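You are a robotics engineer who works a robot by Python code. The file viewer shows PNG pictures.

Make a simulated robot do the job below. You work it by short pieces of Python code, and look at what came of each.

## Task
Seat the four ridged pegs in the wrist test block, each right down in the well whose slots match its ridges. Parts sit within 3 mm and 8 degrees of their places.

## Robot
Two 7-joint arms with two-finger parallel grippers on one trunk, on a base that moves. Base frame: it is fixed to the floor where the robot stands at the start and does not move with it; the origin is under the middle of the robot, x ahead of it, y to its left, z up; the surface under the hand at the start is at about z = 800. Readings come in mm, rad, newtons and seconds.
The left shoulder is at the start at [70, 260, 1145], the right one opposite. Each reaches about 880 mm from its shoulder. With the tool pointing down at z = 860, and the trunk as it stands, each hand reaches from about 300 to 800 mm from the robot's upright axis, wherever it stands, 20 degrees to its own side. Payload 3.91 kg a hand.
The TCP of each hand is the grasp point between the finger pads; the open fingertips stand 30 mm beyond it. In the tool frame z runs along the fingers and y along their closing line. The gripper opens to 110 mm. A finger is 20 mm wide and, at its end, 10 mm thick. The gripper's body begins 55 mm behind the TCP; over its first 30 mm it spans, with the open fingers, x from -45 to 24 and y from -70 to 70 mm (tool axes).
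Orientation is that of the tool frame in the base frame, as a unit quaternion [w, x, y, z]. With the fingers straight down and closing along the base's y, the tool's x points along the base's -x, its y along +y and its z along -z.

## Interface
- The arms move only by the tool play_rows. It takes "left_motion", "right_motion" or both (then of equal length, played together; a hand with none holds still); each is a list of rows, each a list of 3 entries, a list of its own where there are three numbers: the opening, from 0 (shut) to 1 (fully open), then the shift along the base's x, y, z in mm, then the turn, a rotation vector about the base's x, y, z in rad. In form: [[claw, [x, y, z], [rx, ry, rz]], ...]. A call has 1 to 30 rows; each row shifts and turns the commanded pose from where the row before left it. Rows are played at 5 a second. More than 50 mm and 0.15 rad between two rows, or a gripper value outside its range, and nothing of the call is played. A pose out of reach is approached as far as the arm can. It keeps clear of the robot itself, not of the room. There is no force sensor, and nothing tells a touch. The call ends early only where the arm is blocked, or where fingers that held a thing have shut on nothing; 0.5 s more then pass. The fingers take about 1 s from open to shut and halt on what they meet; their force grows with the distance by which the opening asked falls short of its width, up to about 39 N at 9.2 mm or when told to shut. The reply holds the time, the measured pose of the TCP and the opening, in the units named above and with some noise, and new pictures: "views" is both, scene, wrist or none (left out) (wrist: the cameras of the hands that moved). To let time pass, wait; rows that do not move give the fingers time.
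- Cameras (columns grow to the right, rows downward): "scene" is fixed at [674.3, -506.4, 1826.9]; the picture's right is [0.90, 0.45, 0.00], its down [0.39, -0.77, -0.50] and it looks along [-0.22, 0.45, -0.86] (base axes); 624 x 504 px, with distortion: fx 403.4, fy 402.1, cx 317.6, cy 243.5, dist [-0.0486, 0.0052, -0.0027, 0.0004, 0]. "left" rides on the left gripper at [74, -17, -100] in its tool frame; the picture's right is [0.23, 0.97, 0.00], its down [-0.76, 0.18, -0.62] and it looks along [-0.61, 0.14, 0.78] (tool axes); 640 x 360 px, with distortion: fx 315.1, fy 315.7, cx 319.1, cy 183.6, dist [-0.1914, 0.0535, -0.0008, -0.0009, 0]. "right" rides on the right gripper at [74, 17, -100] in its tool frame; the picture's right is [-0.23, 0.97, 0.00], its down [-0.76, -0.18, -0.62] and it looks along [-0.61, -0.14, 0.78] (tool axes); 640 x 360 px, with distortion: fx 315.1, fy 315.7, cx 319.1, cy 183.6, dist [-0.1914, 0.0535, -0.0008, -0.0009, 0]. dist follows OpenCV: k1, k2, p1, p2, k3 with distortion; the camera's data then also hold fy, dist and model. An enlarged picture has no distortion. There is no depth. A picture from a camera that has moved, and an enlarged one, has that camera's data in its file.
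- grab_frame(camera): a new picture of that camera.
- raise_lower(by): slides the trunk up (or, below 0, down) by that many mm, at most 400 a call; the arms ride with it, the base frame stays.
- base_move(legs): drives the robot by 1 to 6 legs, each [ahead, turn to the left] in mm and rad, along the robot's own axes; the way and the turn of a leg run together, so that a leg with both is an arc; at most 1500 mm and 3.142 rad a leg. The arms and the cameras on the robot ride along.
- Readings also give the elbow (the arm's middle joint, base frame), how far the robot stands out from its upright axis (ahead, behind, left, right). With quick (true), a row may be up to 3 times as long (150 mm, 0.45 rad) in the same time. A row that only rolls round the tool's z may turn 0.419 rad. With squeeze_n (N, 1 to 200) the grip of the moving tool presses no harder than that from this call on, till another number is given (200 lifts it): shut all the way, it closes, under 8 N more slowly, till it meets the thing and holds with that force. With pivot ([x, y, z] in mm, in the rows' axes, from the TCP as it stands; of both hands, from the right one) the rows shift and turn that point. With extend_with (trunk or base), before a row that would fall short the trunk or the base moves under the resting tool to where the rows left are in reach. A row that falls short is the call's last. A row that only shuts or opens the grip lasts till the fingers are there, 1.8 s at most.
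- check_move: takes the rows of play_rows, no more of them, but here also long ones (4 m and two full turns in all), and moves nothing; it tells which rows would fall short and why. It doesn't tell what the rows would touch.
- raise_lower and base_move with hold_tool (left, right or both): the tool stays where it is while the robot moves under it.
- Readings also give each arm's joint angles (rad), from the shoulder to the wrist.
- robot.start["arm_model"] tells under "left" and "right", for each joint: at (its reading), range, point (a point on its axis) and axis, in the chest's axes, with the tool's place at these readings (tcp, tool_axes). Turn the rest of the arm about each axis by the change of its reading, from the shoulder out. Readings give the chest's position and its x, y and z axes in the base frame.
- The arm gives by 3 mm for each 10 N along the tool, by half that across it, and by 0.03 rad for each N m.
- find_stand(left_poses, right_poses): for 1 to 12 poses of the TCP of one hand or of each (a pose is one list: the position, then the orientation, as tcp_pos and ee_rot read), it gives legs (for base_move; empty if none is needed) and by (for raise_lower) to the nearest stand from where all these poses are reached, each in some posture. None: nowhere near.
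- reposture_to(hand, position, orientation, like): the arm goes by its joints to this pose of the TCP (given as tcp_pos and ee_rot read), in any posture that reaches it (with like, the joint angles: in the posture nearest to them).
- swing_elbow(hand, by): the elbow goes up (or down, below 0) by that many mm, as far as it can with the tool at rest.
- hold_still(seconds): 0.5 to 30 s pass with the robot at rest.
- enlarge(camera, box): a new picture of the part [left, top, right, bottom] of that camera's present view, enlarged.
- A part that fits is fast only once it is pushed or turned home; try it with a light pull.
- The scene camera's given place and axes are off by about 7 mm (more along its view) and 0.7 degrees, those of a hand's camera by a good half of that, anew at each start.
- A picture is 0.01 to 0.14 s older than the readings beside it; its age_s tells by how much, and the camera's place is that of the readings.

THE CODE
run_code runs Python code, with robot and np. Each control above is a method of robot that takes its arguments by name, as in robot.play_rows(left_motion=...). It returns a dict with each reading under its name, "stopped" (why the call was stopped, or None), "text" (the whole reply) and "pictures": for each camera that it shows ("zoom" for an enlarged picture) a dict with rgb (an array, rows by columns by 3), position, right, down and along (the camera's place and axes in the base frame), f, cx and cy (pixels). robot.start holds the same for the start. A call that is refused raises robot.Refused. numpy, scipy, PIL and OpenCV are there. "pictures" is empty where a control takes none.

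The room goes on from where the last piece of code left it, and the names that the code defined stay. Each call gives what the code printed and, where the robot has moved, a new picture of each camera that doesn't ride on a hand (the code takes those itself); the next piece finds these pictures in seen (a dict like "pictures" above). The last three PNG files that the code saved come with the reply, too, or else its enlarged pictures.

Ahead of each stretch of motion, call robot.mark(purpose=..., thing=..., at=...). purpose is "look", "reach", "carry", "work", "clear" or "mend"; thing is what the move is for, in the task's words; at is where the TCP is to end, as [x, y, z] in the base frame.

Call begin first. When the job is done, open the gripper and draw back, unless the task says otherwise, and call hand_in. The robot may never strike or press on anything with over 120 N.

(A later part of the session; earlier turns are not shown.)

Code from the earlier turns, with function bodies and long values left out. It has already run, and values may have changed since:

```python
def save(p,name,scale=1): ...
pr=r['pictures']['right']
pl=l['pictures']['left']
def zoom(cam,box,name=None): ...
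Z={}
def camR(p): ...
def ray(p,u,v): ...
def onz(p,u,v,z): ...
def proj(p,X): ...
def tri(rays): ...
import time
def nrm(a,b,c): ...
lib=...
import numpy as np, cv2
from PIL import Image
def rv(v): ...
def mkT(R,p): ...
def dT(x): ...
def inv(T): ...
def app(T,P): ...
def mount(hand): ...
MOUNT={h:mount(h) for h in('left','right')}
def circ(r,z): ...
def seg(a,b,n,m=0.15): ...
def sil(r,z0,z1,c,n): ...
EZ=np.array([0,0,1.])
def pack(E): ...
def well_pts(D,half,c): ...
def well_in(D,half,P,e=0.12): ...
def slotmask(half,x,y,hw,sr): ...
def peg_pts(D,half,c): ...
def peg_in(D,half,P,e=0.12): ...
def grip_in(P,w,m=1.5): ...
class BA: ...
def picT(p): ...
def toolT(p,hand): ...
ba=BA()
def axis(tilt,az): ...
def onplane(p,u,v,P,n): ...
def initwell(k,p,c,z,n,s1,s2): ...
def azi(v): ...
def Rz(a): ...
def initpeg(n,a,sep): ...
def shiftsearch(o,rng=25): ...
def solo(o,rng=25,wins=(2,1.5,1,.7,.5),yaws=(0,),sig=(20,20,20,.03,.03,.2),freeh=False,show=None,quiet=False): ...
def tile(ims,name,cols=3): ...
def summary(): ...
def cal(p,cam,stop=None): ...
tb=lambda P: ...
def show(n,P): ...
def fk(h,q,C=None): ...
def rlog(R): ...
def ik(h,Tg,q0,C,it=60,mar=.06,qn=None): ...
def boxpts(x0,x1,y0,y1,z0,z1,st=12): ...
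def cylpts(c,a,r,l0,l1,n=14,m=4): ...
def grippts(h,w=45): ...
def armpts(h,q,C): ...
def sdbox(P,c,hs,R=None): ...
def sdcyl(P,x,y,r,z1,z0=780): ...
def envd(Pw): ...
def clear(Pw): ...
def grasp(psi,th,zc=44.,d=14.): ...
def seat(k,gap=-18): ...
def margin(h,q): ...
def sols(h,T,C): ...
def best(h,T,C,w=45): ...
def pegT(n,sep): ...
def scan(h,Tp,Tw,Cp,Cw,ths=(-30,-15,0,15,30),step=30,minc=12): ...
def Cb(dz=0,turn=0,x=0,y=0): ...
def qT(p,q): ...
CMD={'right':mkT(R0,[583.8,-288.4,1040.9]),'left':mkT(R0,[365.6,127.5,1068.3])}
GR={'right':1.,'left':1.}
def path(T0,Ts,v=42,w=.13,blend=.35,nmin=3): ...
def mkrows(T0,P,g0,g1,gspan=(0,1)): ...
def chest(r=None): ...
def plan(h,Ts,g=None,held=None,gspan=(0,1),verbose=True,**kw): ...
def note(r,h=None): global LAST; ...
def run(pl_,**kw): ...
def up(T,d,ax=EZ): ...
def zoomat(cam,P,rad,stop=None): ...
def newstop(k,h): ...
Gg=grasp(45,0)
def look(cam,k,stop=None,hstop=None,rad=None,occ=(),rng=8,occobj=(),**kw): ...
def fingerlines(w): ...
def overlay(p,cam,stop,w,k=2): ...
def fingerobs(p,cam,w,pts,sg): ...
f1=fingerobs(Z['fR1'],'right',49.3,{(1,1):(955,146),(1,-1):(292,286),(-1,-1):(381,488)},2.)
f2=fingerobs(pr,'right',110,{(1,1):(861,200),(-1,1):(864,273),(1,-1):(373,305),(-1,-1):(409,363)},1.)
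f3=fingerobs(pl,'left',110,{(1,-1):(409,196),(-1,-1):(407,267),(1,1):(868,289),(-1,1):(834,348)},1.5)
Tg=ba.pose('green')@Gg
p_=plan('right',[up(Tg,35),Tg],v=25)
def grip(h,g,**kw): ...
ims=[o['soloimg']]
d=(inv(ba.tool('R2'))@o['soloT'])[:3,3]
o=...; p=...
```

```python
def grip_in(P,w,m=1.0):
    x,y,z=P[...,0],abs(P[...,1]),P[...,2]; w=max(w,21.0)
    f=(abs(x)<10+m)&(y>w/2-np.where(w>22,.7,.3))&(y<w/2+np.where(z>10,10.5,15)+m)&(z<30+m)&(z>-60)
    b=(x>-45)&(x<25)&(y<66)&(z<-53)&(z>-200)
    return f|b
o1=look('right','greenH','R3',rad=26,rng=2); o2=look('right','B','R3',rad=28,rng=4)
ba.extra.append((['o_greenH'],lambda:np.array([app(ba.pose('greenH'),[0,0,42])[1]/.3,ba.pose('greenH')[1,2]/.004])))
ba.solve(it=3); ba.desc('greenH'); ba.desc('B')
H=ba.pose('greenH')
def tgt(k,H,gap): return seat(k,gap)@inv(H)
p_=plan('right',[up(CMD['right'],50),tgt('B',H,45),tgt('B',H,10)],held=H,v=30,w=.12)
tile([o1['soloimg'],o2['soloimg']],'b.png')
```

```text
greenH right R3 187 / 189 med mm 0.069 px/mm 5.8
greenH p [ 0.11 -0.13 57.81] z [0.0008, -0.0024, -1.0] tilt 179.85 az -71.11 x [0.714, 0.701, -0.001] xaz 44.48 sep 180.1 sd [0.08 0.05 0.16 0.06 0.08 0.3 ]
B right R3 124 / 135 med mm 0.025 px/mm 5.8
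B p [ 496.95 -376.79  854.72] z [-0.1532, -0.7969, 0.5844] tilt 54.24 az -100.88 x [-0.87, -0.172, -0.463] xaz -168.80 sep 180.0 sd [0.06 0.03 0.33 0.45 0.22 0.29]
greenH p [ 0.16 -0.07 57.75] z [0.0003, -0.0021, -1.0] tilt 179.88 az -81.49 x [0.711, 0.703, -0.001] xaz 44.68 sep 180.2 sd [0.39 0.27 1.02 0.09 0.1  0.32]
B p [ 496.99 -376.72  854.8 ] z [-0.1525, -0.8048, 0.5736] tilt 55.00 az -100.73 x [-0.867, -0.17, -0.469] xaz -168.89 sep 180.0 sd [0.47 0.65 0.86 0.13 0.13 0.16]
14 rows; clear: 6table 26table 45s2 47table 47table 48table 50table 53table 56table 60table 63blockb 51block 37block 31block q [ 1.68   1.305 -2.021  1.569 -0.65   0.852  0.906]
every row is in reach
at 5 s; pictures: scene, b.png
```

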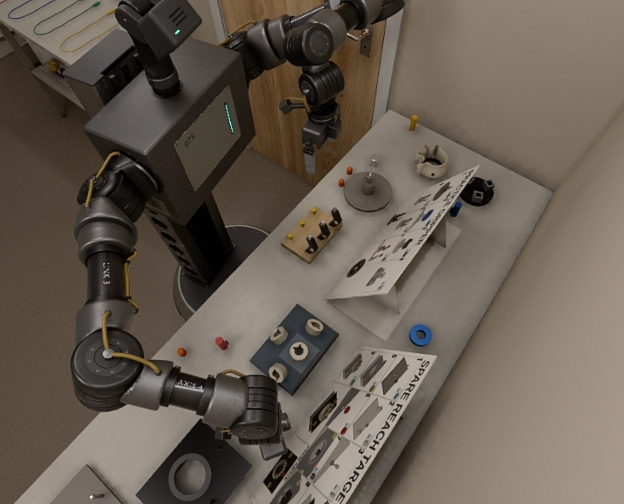

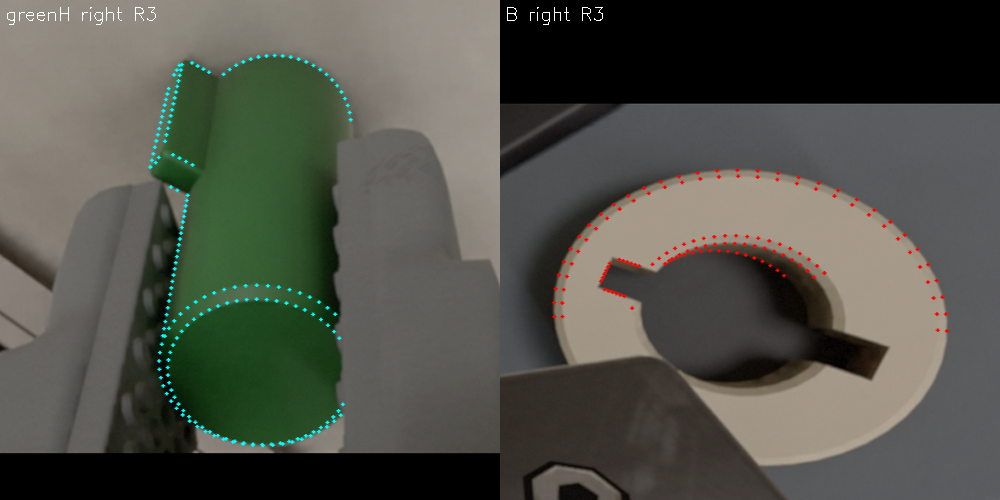

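```python
p_=plan('right',[up(CMD['right'],50),tgt('B',H,42),tgt('B',H,6)],held=H,v=30,w=.12,verbose=False)
robot.mark(purpose='carry',thing='green ridged peg',at=tgt('B',H,-18)[:3,3].tolist())
r=run(p_)
def rel(k,hk,st):
    M=inv(ba.pose(k))@ba.tool(st)@ba.pose(hk); print('peg in well: pos',M[:3,3].round(2),'rot deg',np.degrees(rlog(M[:3,:3])).round(2)); return M
def measure(h,st,k,hk,scene=True,others=()):
    p=newstop(st,h); ba.sig['st_'+st][:]=[1,1,1,.004,.004,.004]; oo=[(x,None) for x in others]
    os=[look(h,k,st,rad=25,rng=3,occobj=[(hk,st)]+oo,quiet=True),look(h,hk,st,rad=28,rng=1.5,occobj=[(k,st)]+oo,quiet=True)]
    M=inv(os[0]['soloT'])@ba.tool(st)@os[1]['soloT']; print('hand cam only',M[:3,3].round(2),np.degrees(rlog(M[:3,:3])).round(2))
    if scene: os+=[look('scene',k,hstop=st,occ=[st],rng=1,occobj=[(hk,st)]+oo,quiet=True,wins=(.8,.5),sig=(1,1,1,.005,.005,.01)),look('scene',hk,hstop=st,occ=[st],rng=3,occobj=[(k,st)]+oo,quiet=True,sig=(2,2,2,.01,.01,.02))]
    ba.solve(it=3)
    for o in os: ba.assoc(o,.5)
    ba.solve(it=2); ba.report(os); ba.desc(hk); ba.desc(k); rel(k,hk,st)
    T=ba.tool(st); print('tool-cmd',T[:3,3]-CMD[h][:3,3],np.degrees(rlog(T[:3,:3]@CMD[h][:3,:3].T)))
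    ba.show(os,'b.png',2,650); save(p,'a.png',2); return os
os_=measure('right','R4','B','greenH')
```

```text
right t 8.2 stopped None tcp [ 487.7 -426.2  891.9] err [0.568 1.677 0.369] [-0.129  0.026  0.046] w 18.5 q [1.676, 1.302, -2.03, 1.585, -0.627, 0.836, 0.92] elbow [200.8, -615.5, 1148.1] chest [-0.1, -0.4, 1145.8]
    cam [-1.171  0.599  0.652] [-0.165 -0.06   0.129]
    read [0.568 1.677 0.369] [-0.129  0.026  0.046]
    fk [-0.598  1.735 -0.457] [-0.104 -0.061  0.063]
hand cam only [ 0.38 -0.22  4.92] [ 0.02 -0.27  0.19]
B right R4 170 / 178 med mm 0.020 px/mm 7.1
greenH right R4 189 / 190 med mm 0.075 px/mm 5.4
B scene None 225 / 226 med mm 0.025 px/mm 6.2
greenH scene None 215 / 216 med mm 0.089 px/mm 6.2
greenH p [ 0.23 -0.12 57.8 ] z [0.001, -0.0015, -1.0] tilt 179.90 az -56.90 x [0.706, 0.708, -0.0] xaz 45.08 sep 180.3 sd [0.33 0.23 0.78 0.08 0.08 0.22]
B p [ 496.98 -376.78  854.79] z [-0.1533, -0.805, 0.5732] tilt 55.03 az -100.78 x [-0.867, -0.169, -0.469] xaz -168.96 sep 180.0 sd [0.43 0.47 0.66 0.1  0.11 0.15]
peg in well: pos [ 0.13 -0.27  4.58] rot deg [ 0.12 -0.   -0.37]
tool-cmd [-0.126  1.293 -0.516] [-0.104 -0.025 -0.054]
at 8 s; pictures: scene, b.png, a.png
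```

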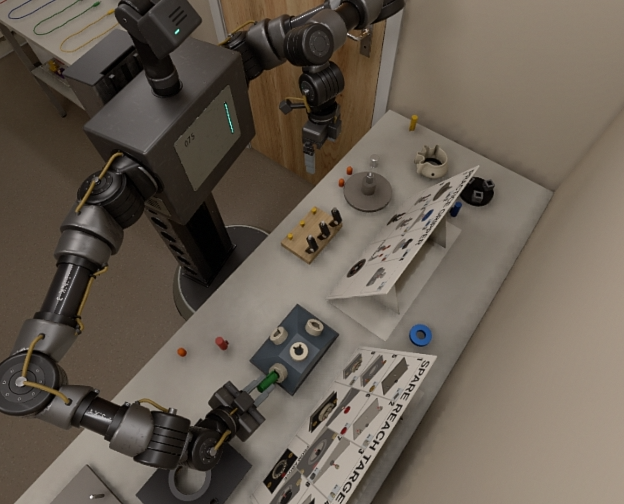

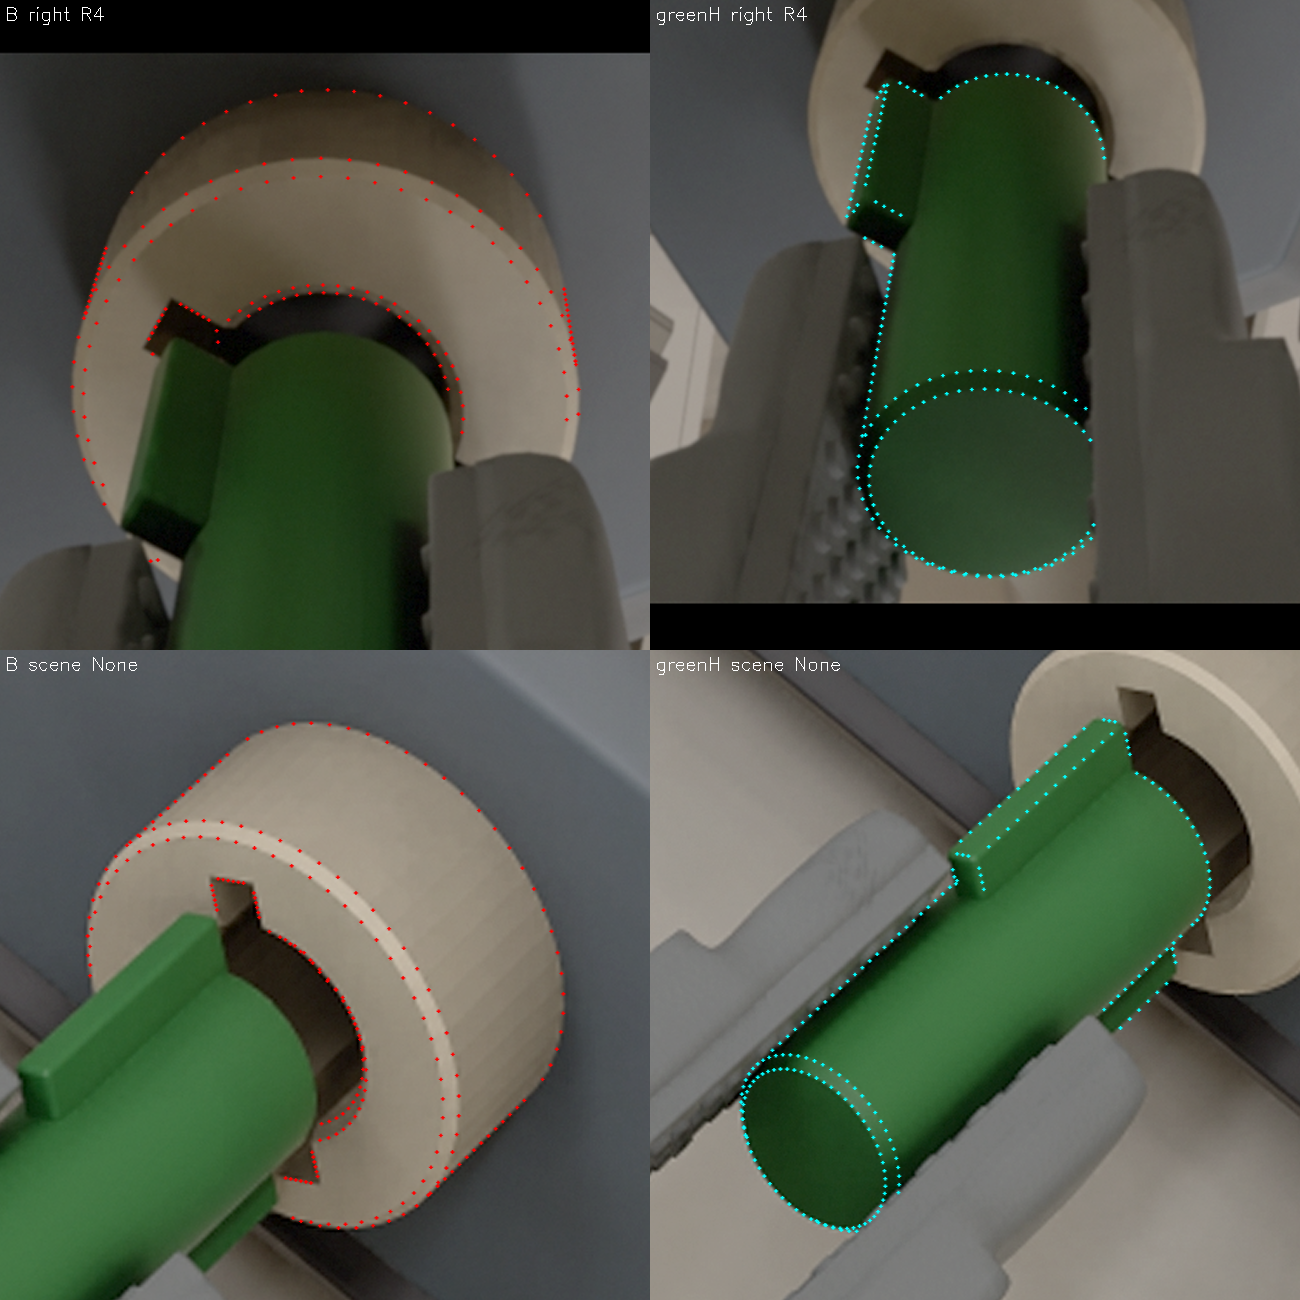

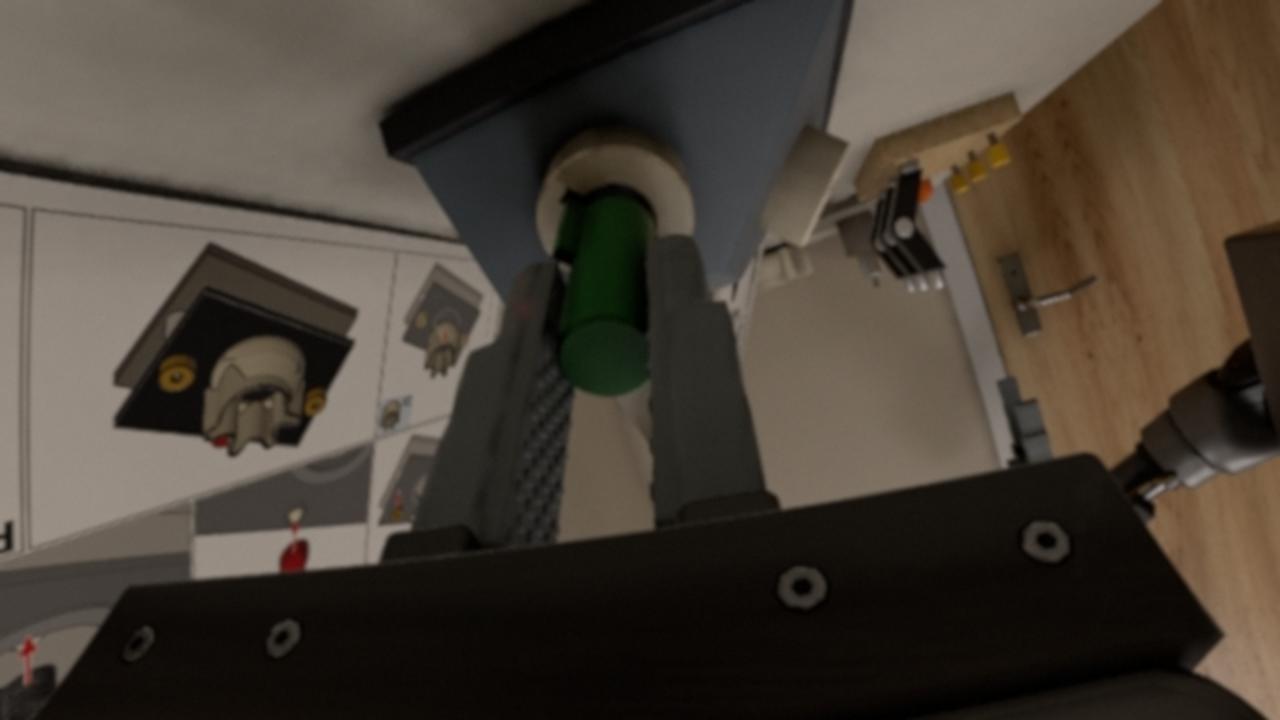

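```python
Z['handleR4']=zoom('right',[440,90,600,180])
def toward(h,k,hk,st,gap):
    want=seat(k,gap)@inv(ba.pose(hk)); return CMD[h]@inv(ba.tool(st))@want if np.allclose(CMD[h],ba.stops[st]['cmd']) else ba.stops[st]['cmd']@inv(ba.tool(st))@want
def quick(h,st,k,hk,others=()):
    """where the held peg is in the well, from the hand camera alone; nothing is kept"""
    n=len(ba.obs); p=newstop(st,h); oo=[(x,None) for x in others]
    os=[look(h,k,st,rad=25,rng=4,occobj=[(hk,st)]+oo,quiet=True,sig=(1.5,1.5,3,.005,.005,.01)),look(h,hk,st,rad=28,rng=3,occobj=[(k,st)]+oo,quiet=True,sig=(1,1,3,.02,.02,.03))]
    M=inv(os[0]['soloT'])@ba.tool(st)@os[1]['soloT']; S=inv(ba.pose(hk))@os[1]['soloT']
    print('peg in well',M[:3,3].round(2),np.degrees(rlog(M[:3,:3])).round(2),'slip',S[:3,3].round(2),np.degrees(rlog(S[:3,:3])).round(2)); ba.report(os)
    del ba.obs[n:]
    z=zoomat('scene',app(ba.pose(k),[0,0,12]),42)['rgb']
    tile([os[0]['soloimg'],os[1]['soloimg'],z[:500,60:560]],'b.png'); return M
robot.mark(purpose='work',thing='green ridged peg into its well',at=toward('right','B','greenH','R4',-18)[:3,3].tolist())
r=run(plan('right',[toward('right','B','greenH','R4',2),toward('right','B','greenH','R4',-6)],v=2.5,verbose=False))
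M=quick('right','R5','B','greenH')
```

```text
right t 9.7 stopped None tcp [ 487.7 -421.7  886.4] err [-1.336 -2.148  1.124] [-0.01   0.342  0.   ] w 18.5 q [1.655, 1.292, -2.023, 1.583, -0.609, 0.831, 0.927] elbow [200.9, -619.9, 1144.7] chest [-0.5, -0.9, 1146.0]
    cam [-0.999 -3.969  2.238] [-0.076  0.372 -0.072]
    read [-1.336 -2.148  1.124] [-0.01   0.342  0.   ]
    fk [-1.076 -3.075  1.377] [ 0.01   0.253 -0.122]
peg in well [2.04 2.01 0.06] [-0.66 -0.18 -1.51] slip [1.31 0.61 1.28] [-0.56  0.01 -1.2 ]
B right R5 115 / 121 med mm 0.609 px/mm 7.1
greenH right R5 151 / 163 med mm 0.667 px/mm 5.5
at 10 s; pictures: scene, b.png
```

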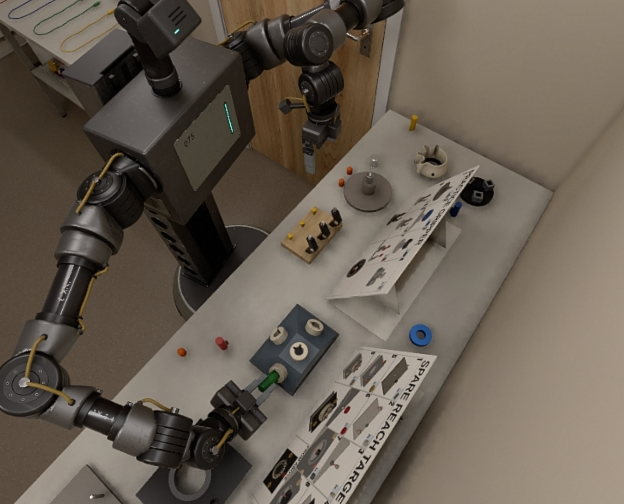

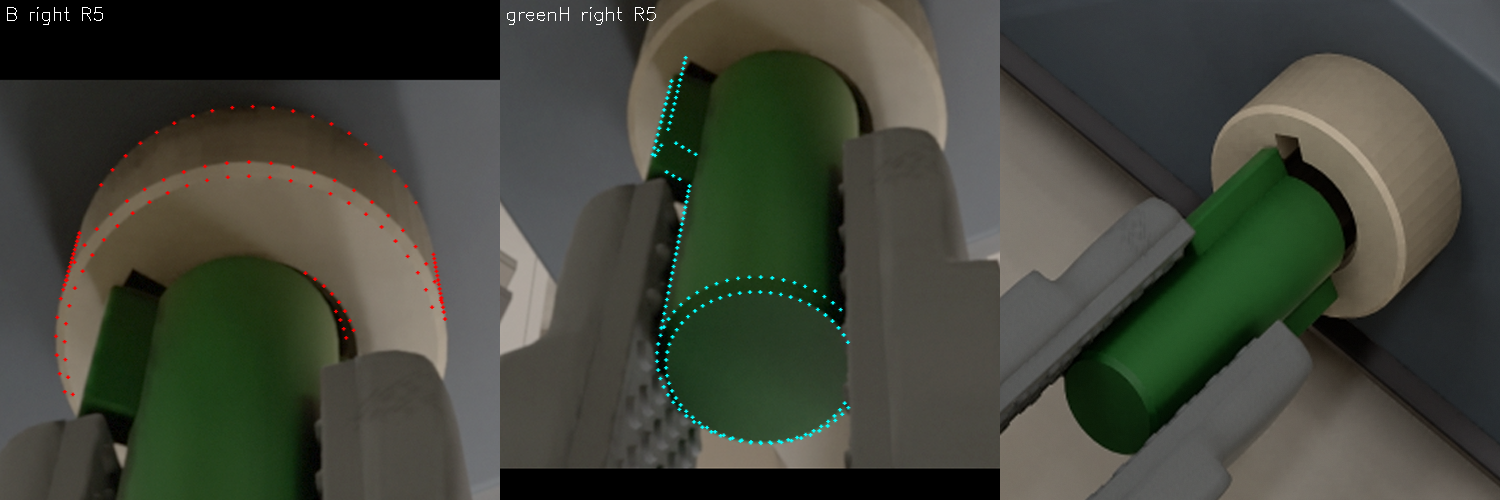

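```python
ba.newobj('greenH2','peg',ba.pose('greenH'),hk='green',held=True,sig=(5,5,5,.1,.1,.5))
o=look('right','greenH2','R5',rad=28,rng=3,yaws=range(-30,31,3),sig=(3,3,5,.05,.05,.1)); ba.obj['greenH2']['T']=o['soloT']; solo(o,1,yaws=range(-6,7,2),sig=(3,3,5,.05,.05,.1)); ba.obj['greenH2']['T']=o['soloT']; ba.obs.pop()
n0=len(ba.obs)
os_=measure('right','R5','B','greenH2')
```

```text
greenH2 right R5 183 / 186 med mm 0.072 px/mm 5.4
greenH2 p [ 1.1   0.15 56.71] z [0.0145, -0.0051, -0.9999] tilt 179.12 az -19.25 x [0.849, 0.528, 0.01] xaz 31.84 sep 180.3 sd [0.09 0.04 0.16 0.05 0.08 0.53]
greenH2 right R5 183 / 186 med mm 0.074 px/mm 5.4
greenH2 p [ 1.1   0.15 56.72] z [0.0145, -0.0051, -0.9999] tilt 179.12 az -19.24 x [0.846, 0.533, 0.01] xaz 32.20 sep 180.3 sd [0.09 0.04 0.16 0.05 0.08 0.51]
    cam [-0.999 -3.969  2.238] [-0.076  0.372 -0.072]
    read [-1.336 -2.148  1.124] [-0.01   0.342  0.   ]
    fk [-1.076 -3.075  1.377] [ 0.01   0.253 -0.122]
hand cam only [2.04 2.01 0.11] [-0.64 -0.06 14.29]
B right R5 120 / 128 med mm 0.024 px/mm 7.1
greenH2 right R5 164 / 165 med mm 0.080 px/mm 5.3
B scene None 201 / 202 med mm 0.025 px/mm 6.2
greenH2 scene None 193 / 196 med mm 0.081 px/mm 6.2
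greenH2 p [ 1.06  0.01 56.41] z [0.0158, -0.0023, -0.9999] tilt 179.09 az -8.22 x [0.835, 0.551, 0.012] xaz 33.43 sep 180.3 sd [0.34 0.17 0.69 0.08 0.11 0.43]
B p [ 496.9  -376.72  855.18] z [-0.1534, -0.8051, 0.573] tilt 55.04 az -100.79 x [-0.867, -0.169, -0.469] xaz -168.99 sep 180.0 sd [0.41 0.4  0.57 0.08 0.09 0.14]
peg in well: pos [ 1.26  1.84 -0.39] rot deg [-0.67  0.53 11.51]
tool-cmd [-0.578 -2.947  1.072] [-0.045  0.194 -0.046]
at 10 s; pictures: b.png, a.png
```

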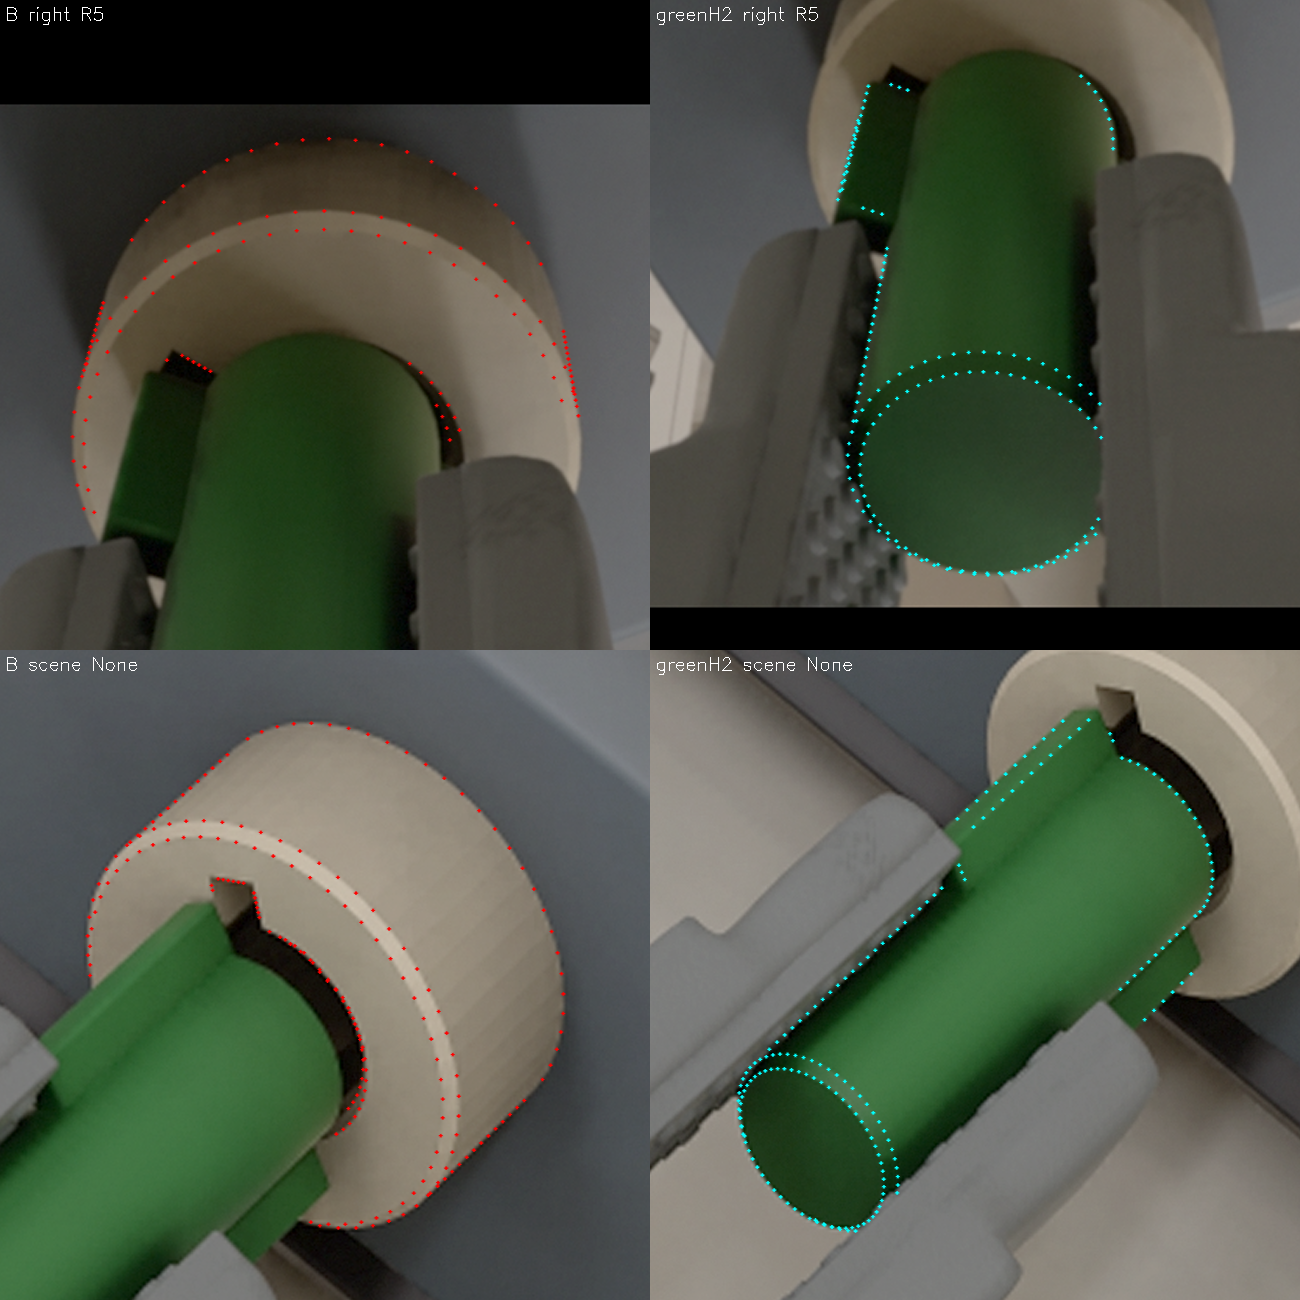

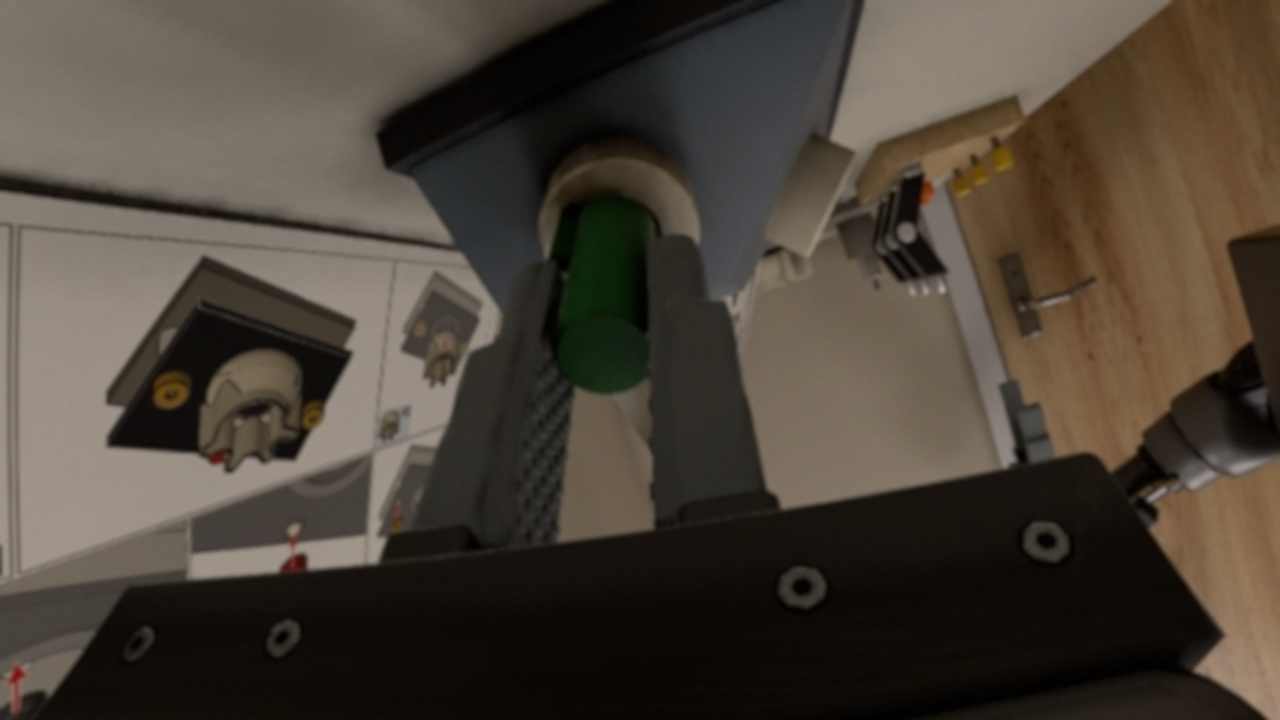

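```python
del ba.obs[n0:]
H2=ba.pose('greenH2')@mkT(Rz(1.2),[0,0,0]); zB=ba.pose('B')[:3,2]
robot.mark(purpose='mend',thing='green ridged peg caught on the rim',at=tgt('B',H2,2)[:3,3].tolist())
r=run(plan('right',[up(CMD['right'],6,zB),tgt('B',H2,2.2)],v=3,w=.06,verbose=False))
ba.newobj('greenH3','peg',H2,hk='green',held=True,sig=(5,5,5,.1,.1,.5))
os_=measure('right','R6','B','greenH3')
```

```text
right t 12.1 stopped None tcp [ 488.7 -423.8  890.6] err [-0.046 -0.839  0.343] [ 0.012  0.278 -0.029] w 18.5 q [1.648, 1.295, -1.981, 1.587, -0.667, 0.819, 1.133] elbow [202.3, -617.4, 1143.9] chest [-0.3, -0.8, 1145.2]
    cam [-0.115  0.019  0.044] [-0.079  0.178 -0.047]
    read [-0.046 -0.839  0.343] [ 0.012  0.278 -0.029]
    fk [-1.414 -0.128 -0.296] [-0.071  0.248  0.003]
hand cam only [1.11 0.21 2.38] [ 0.53 -1.12  0.86]
B right R6 154 / 161 med mm 0.025 px/mm 7.1
greenH3 right R6 182 / 189 med mm 0.090 px/mm 5.4
B scene None 221 / 222 med mm 0.025 px/mm 6.2
greenH3 scene None 205 / 208 med mm 0.076 px/mm 6.2
greenH3 p [ 1.74 -0.04 56.79] z [-0.001, -0.003, -1.0] tilt 179.82 az -108.16 x [0.833, 0.554, -0.003] xaz 33.62 sep 180.4 sd [0.34 0.17 0.7  0.08 0.1  0.31]
B p [ 497.   -376.77  854.89] z [-0.1536, -0.8051, 0.5729] tilt 55.05 az -100.80 x [-0.866, -0.169, -0.47] xaz -168.97 sep 180.0 sd [0.41 0.4  0.58 0.08 0.09 0.14]
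peg in well: pos [0.97 0.25 2.28] rot deg [ 0.59 -0.88 -1.77]
tool-cmd [-0.412 -0.341 -0.041] [-0.056  0.262 -0.215]
at 12 s; pictures: scene, b.png, a.png
```

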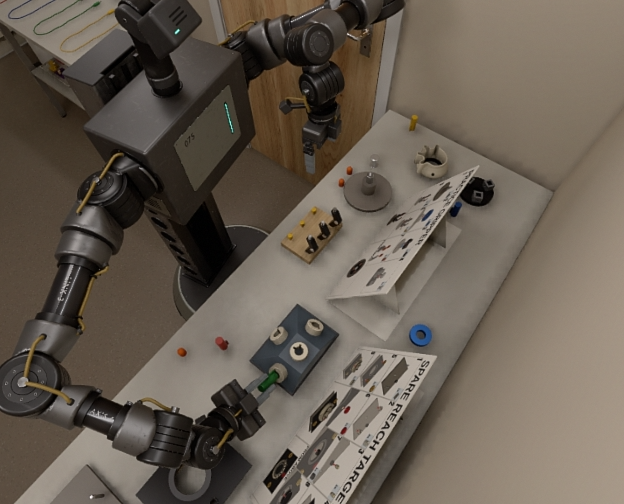

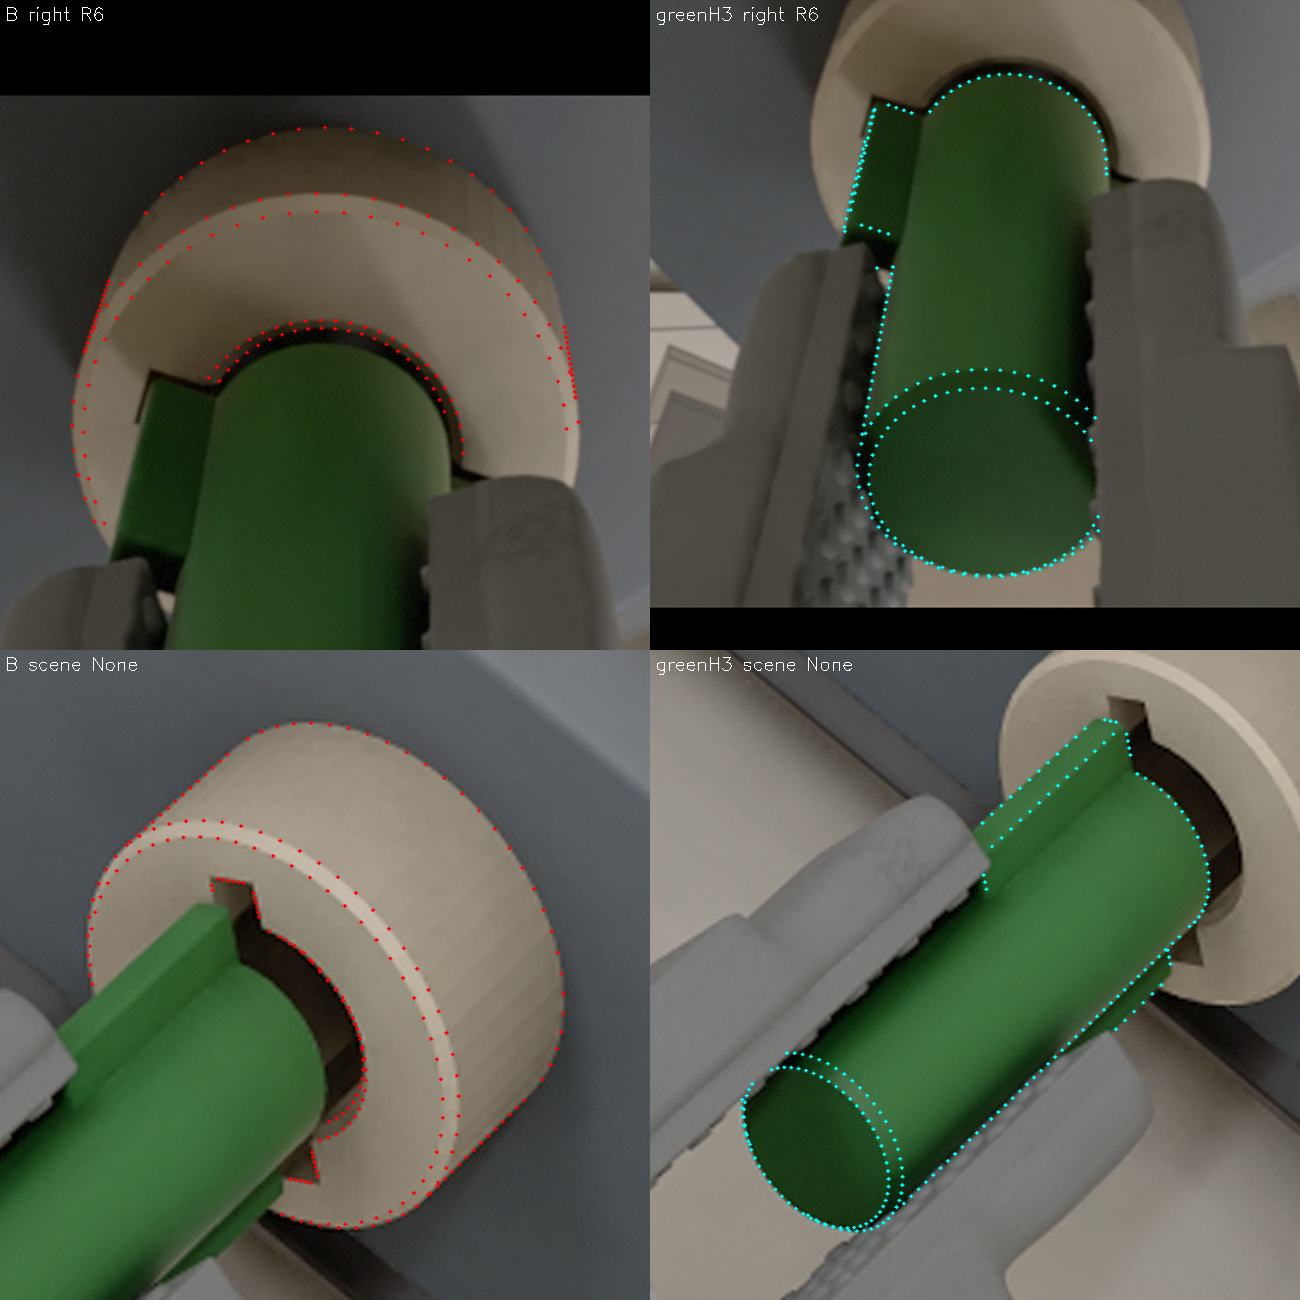

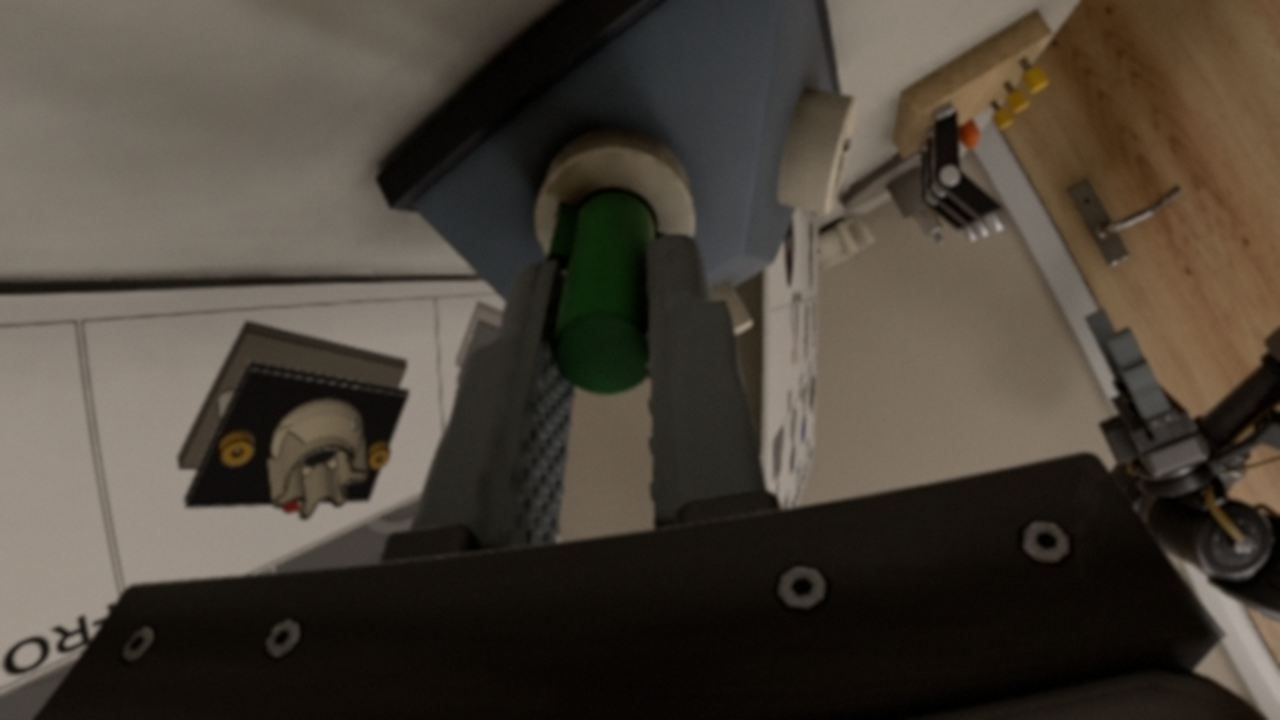

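```python
Tp=ba.tool('R6')@ba.pose('greenH3')
def zavg(cam,P,rad,stop=None,n=4):
    ps=[zoomat(cam,P,rad,stop) for _ in range(n)]; p=dict(ps[0]); A=np.array([q['rgb'] for q in ps],float); p['rgb']=A.mean(0); p['noise']=A.std(0).mean(); return p
t0=time.time()
a=zavg('right',app(Tp,[0,11,12]),13,'R6'); b_=zavg('scene',app(Tp,[0,0,12]),20)
print(a['noise'],b_['noise'],a['f'],b_['f'],time.time()-t0)
def enh(p,k=2,g=.5,mx=170): return cv2.resize((255*np.clip(p['rgb']/mx,0,1)**g).astype(np.uint8),None,fx=k,fy=k,interpolation=cv2.INTER_CUBIC)
Image.fromarray(enh(a)).save('a.png'); Image.fromarray(enh(b_,4,.8)[450:1450,750:1800]).save('b.png')
```

```text
1.4962294144157184 0.6368716544209412 1995.8 5833.2 3.2505242824554443
at 12 s; pictures: a.png, b.png
```

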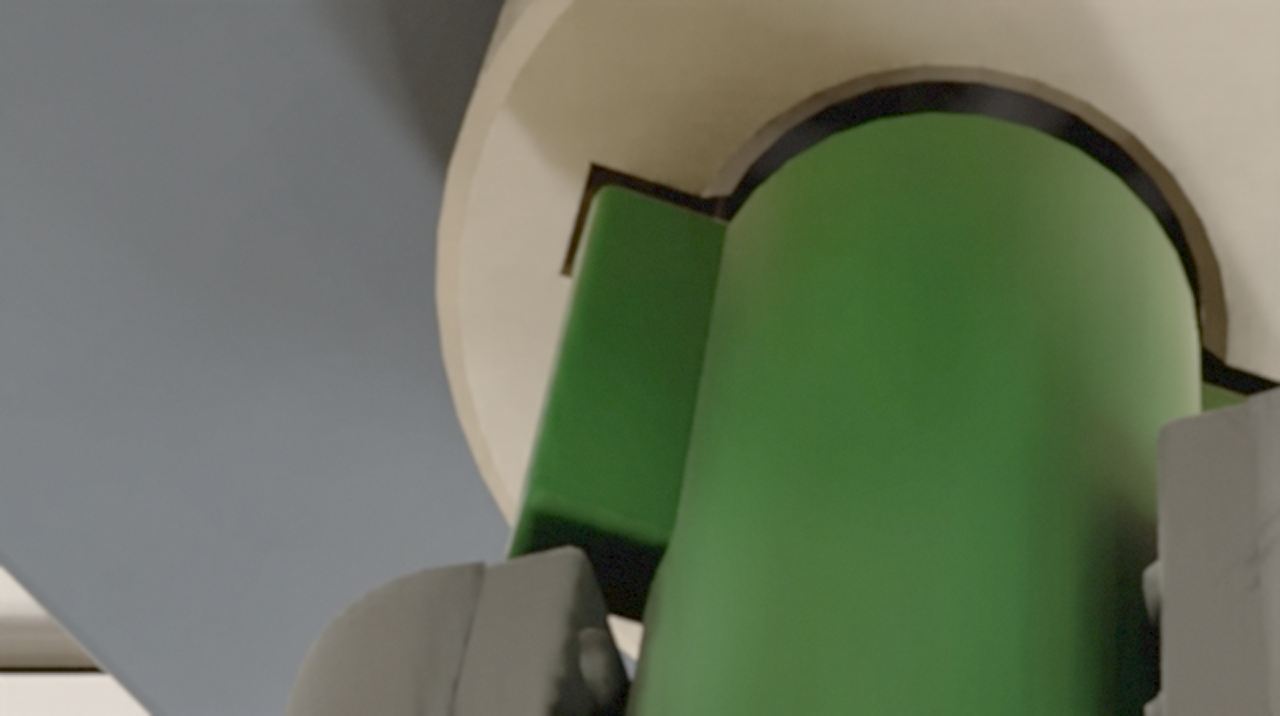

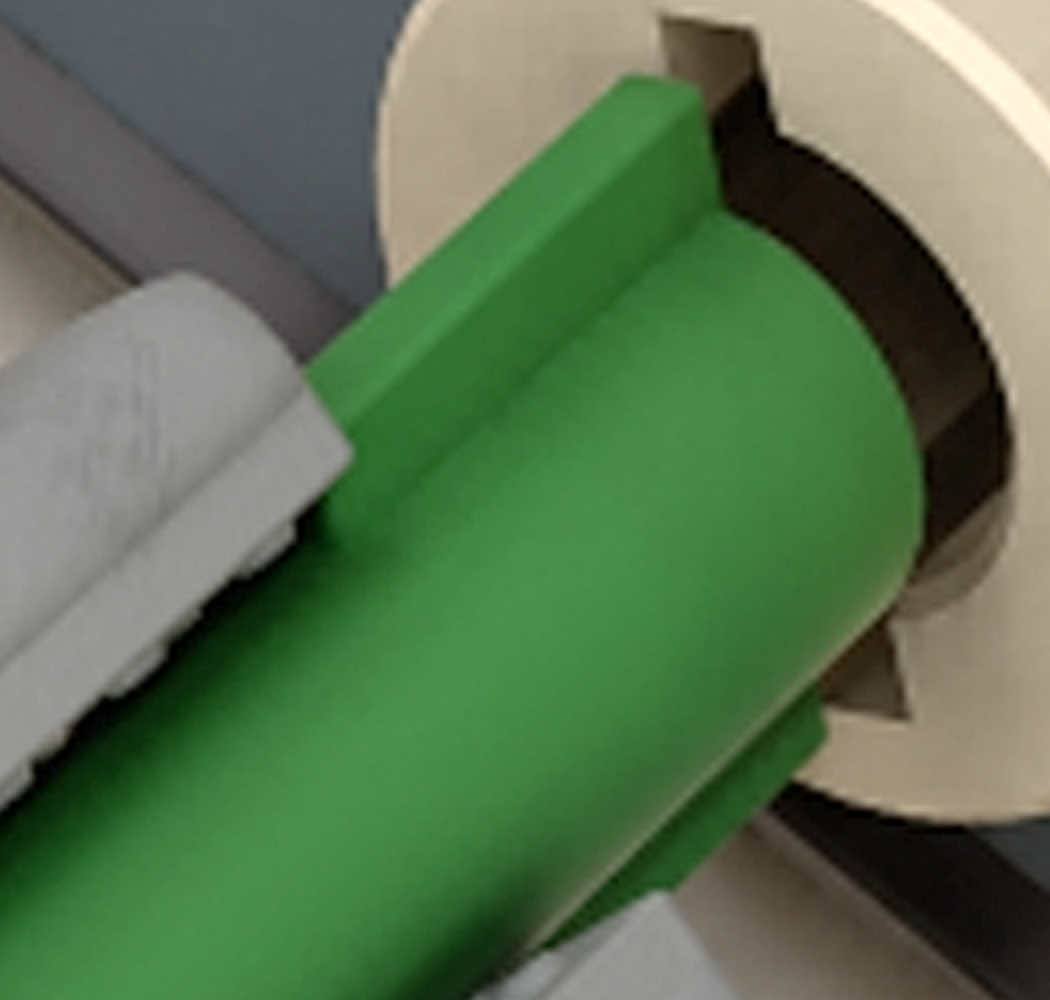

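```python
def redge(a,b,n1,n2,r,c,n,m,eid):
    a=a-r*(n1+n2);b=b-r*(n1+n2); P,T=seg(a,b,n,m); v=c-(a+b)/2; v1,v2=v@n1,v@n2; h=np.hypot(v1,v2)
    if v1*v2<0: return (eid,(P+r*(abs(v2)*n1+abs(v1)*n2)/h,T))
    return (8 if min(v1,v2)/h>.3 else 9,(P+r*(n1+n2)*.7071,T))
def peg_pts(D,half,c):
    R,L,ch,rw,rr,rh,r0,cb,r=D
    E=[(0,circ(R-ch,L)),(1,circ(R,L-ch)),(3,circ(R,cb))]+[(2,e) for e in sil(R,cb,L-ch,c,40)]
    for s in(1,-1):
        u=np.array([np.cos(half),s*np.sin(half),0]); wn=np.array([-u[1],u[0],0]); w=wn*rw/2
        for q in(1,-1):
            E.append(redge(u*rr+q*w+EZ*r0,u*rr+q*w+EZ*rh,u,q*wn,r,c,16,.06,4))
            for z,e in((r0,-EZ),(rh,EZ)): E.append(redge(u*R+q*w+EZ*z,u*rr+q*w+EZ*z,e,q*wn,r,c,8,.17,5))
        for z,e in((r0,-EZ),(rh,EZ)): E.append(redge(u*rr-w+EZ*z,u*rr+w+EZ*z,u,e,r,c,5,.25,5))
    return pack(E)
def peg_in(D,half,P,e=0.1):
    R,L,ch,rw,rr,rh,r0,cb,rd=D; x,y,z=P[...,0],P[...,1],P[...,2]; r=np.hypot(x,y)
    m=(z>e)&(z<L-e)&(r<R-e)&(r-(R-ch)<L-z-e)&(r-(R-cb)<z-e); dz=np.maximum(abs(z-(r0+rh)/2)-(rh-r0)/2+rd,0)
    for s in(1,-1):
        a=x*np.cos(half)+s*y*np.sin(half); b=-s*x*np.sin(half)+y*np.cos(half)
        m=m|((a>0)&(np.sqrt(np.maximum(a-rr+rd,0)**2+np.maximum(abs(b)-rw/2+rd,0)**2+dz**2)<rd-e))
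    return m
def grip_in(P,w,m=.5):
    x,y,z=P[...,0],abs(P[...,1]),P[...,2]; w=max(w,21.0)
    f=(abs(x)<9.7+m)&(y>w/2-np.where(w>22,.7,.3))&(y<w/2+np.where(z>10,10,15)+m)&(z<30+m)&(z>-60)
    b=(x>-45)&(x<25)&(y<66)&(z<-53)&(z>-200)
    return f|b
src=lib[lib.index('class BA'):].replace("vis&=~((ids==3)&slotmask","vis&=ids!=9\n            vis&=~((ids==3)&slotmask").replace("Q2),-0.8)","Q2),-0.45)").replace("np.arange(0,far,1.5)","np.r_[np.arange(0,12,.4),np.arange(12,far,1.5)]")
src=src.replace("16*np.sqrt(o['pic']['rgb'].astype(float)+6)","1.3*o['pic']['rgb'].astype(float)").replace("o['w']=np.clip(np.array(st)/4,.3,1)/","o['w']=np.where(o['ids']==8,.25,1)*np.clip(np.array(st)/6,.2,1)/").replace("(.3 if o['cam']=='scene' else .15)","(.18 if o['cam']=='scene' else .13)")
exec(src); ba.__class__=BA
ba.add('peg',[10,55,1,4,15,26,0,1,.5],[.5,3,.3,.5,.5,2,.3,.1,.2]); ba.add('h_green',[np.pi/2],[1e-4])
for o in ba.obs: ba.assoc(o,.6)
t0=time.time(); ba.solve(it=3); ba.fit(ba.obs,wins=(.45,)); print(time.time()-t0)
print(ba.x['peg'],ba.sd['peg'],ba.x['well']); ba.report([o for o in ba.obs if ba.obj[o['obj']]['typ']=='peg'])
for st,hk in(('R4','greenH'),('R6','greenH3')):
    rel('B',hk,st)
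    for o in ba.obs:
        if o['obj']==hk and o['hstop']==st:
            T=solo(o,0,wins=(.5,.4),sig=(.3,.3,.3,.005,.005,.1),quiet=True); M=inv(ba.pose('B'))@ba.tool(st)@T; print('  ',o['cam'],M[:3,3],np.degrees(rlog(M[:3,:3])))
ba.show(os_,'b.png',2,650)
```

```text
3.300525188446045
[ 9.927 54.954  0.979  3.996 14.866 25.88   0.105  0.988  0.673] [0.015 0.128 0.011 0.06  0.03  0.127 0.114 0.095 0.104] [21.01   1.037 10.355  1.048  4.958 15.664 18.001 17.889]
green scene None 281 / 281 med mm 0.050 px/mm 5.2
red scene None 255 / 255 med mm 0.040 px/mm 4.8
yellow scene None 289 / 291 med mm 0.097 px/mm 3.6
blue scene None 269 / 276 med mm 0.076 px/mm 4.1
yellow left L0 285 / 287 med mm 0.164 px/mm 2.8
green right R0 269 / 269 med mm 0.074 px/mm 4.5
green right R1 301 / 306 med mm 0.081 px/mm 3.9
green right R2 303 / 306 med mm 0.103 px/mm 3.9
greenH right R3 189 / 192 med mm 0.122 px/mm 3.9
greenH right R3 190 / 192 med mm 0.058 px/mm 5.8
greenH right R4 191 / 192 med mm 0.079 px/mm 5.4
greenH scene None 239 / 240 med mm 0.079 px/mm 6.2
greenH3 right R6 188 / 195 med mm 0.087 px/mm 5.4
greenH3 scene None 220 / 223 med mm 0.065 px/mm 6.2
peg in well: pos [ 0.12 -0.34  4.55] rot deg [ 0.03  0.03 -0.2 ]
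   right [ 0.251 -0.253  4.66 ] [ 0.088 -0.049 -0.29 ]
   scene [ 0.072 -0.343  4.554] [ 0.047  0.096 -0.033]
peg in well: pos [0.95 0.19 2.24] rot deg [ 0.52 -0.81 -1.13]
   right [1.005 0.117 2.236] [ 0.436 -0.889 -0.87 ]
   scene [0.883 0.225 2.254] [ 0.576 -0.711 -1.044]
at 12 s; pictures: b.png
```

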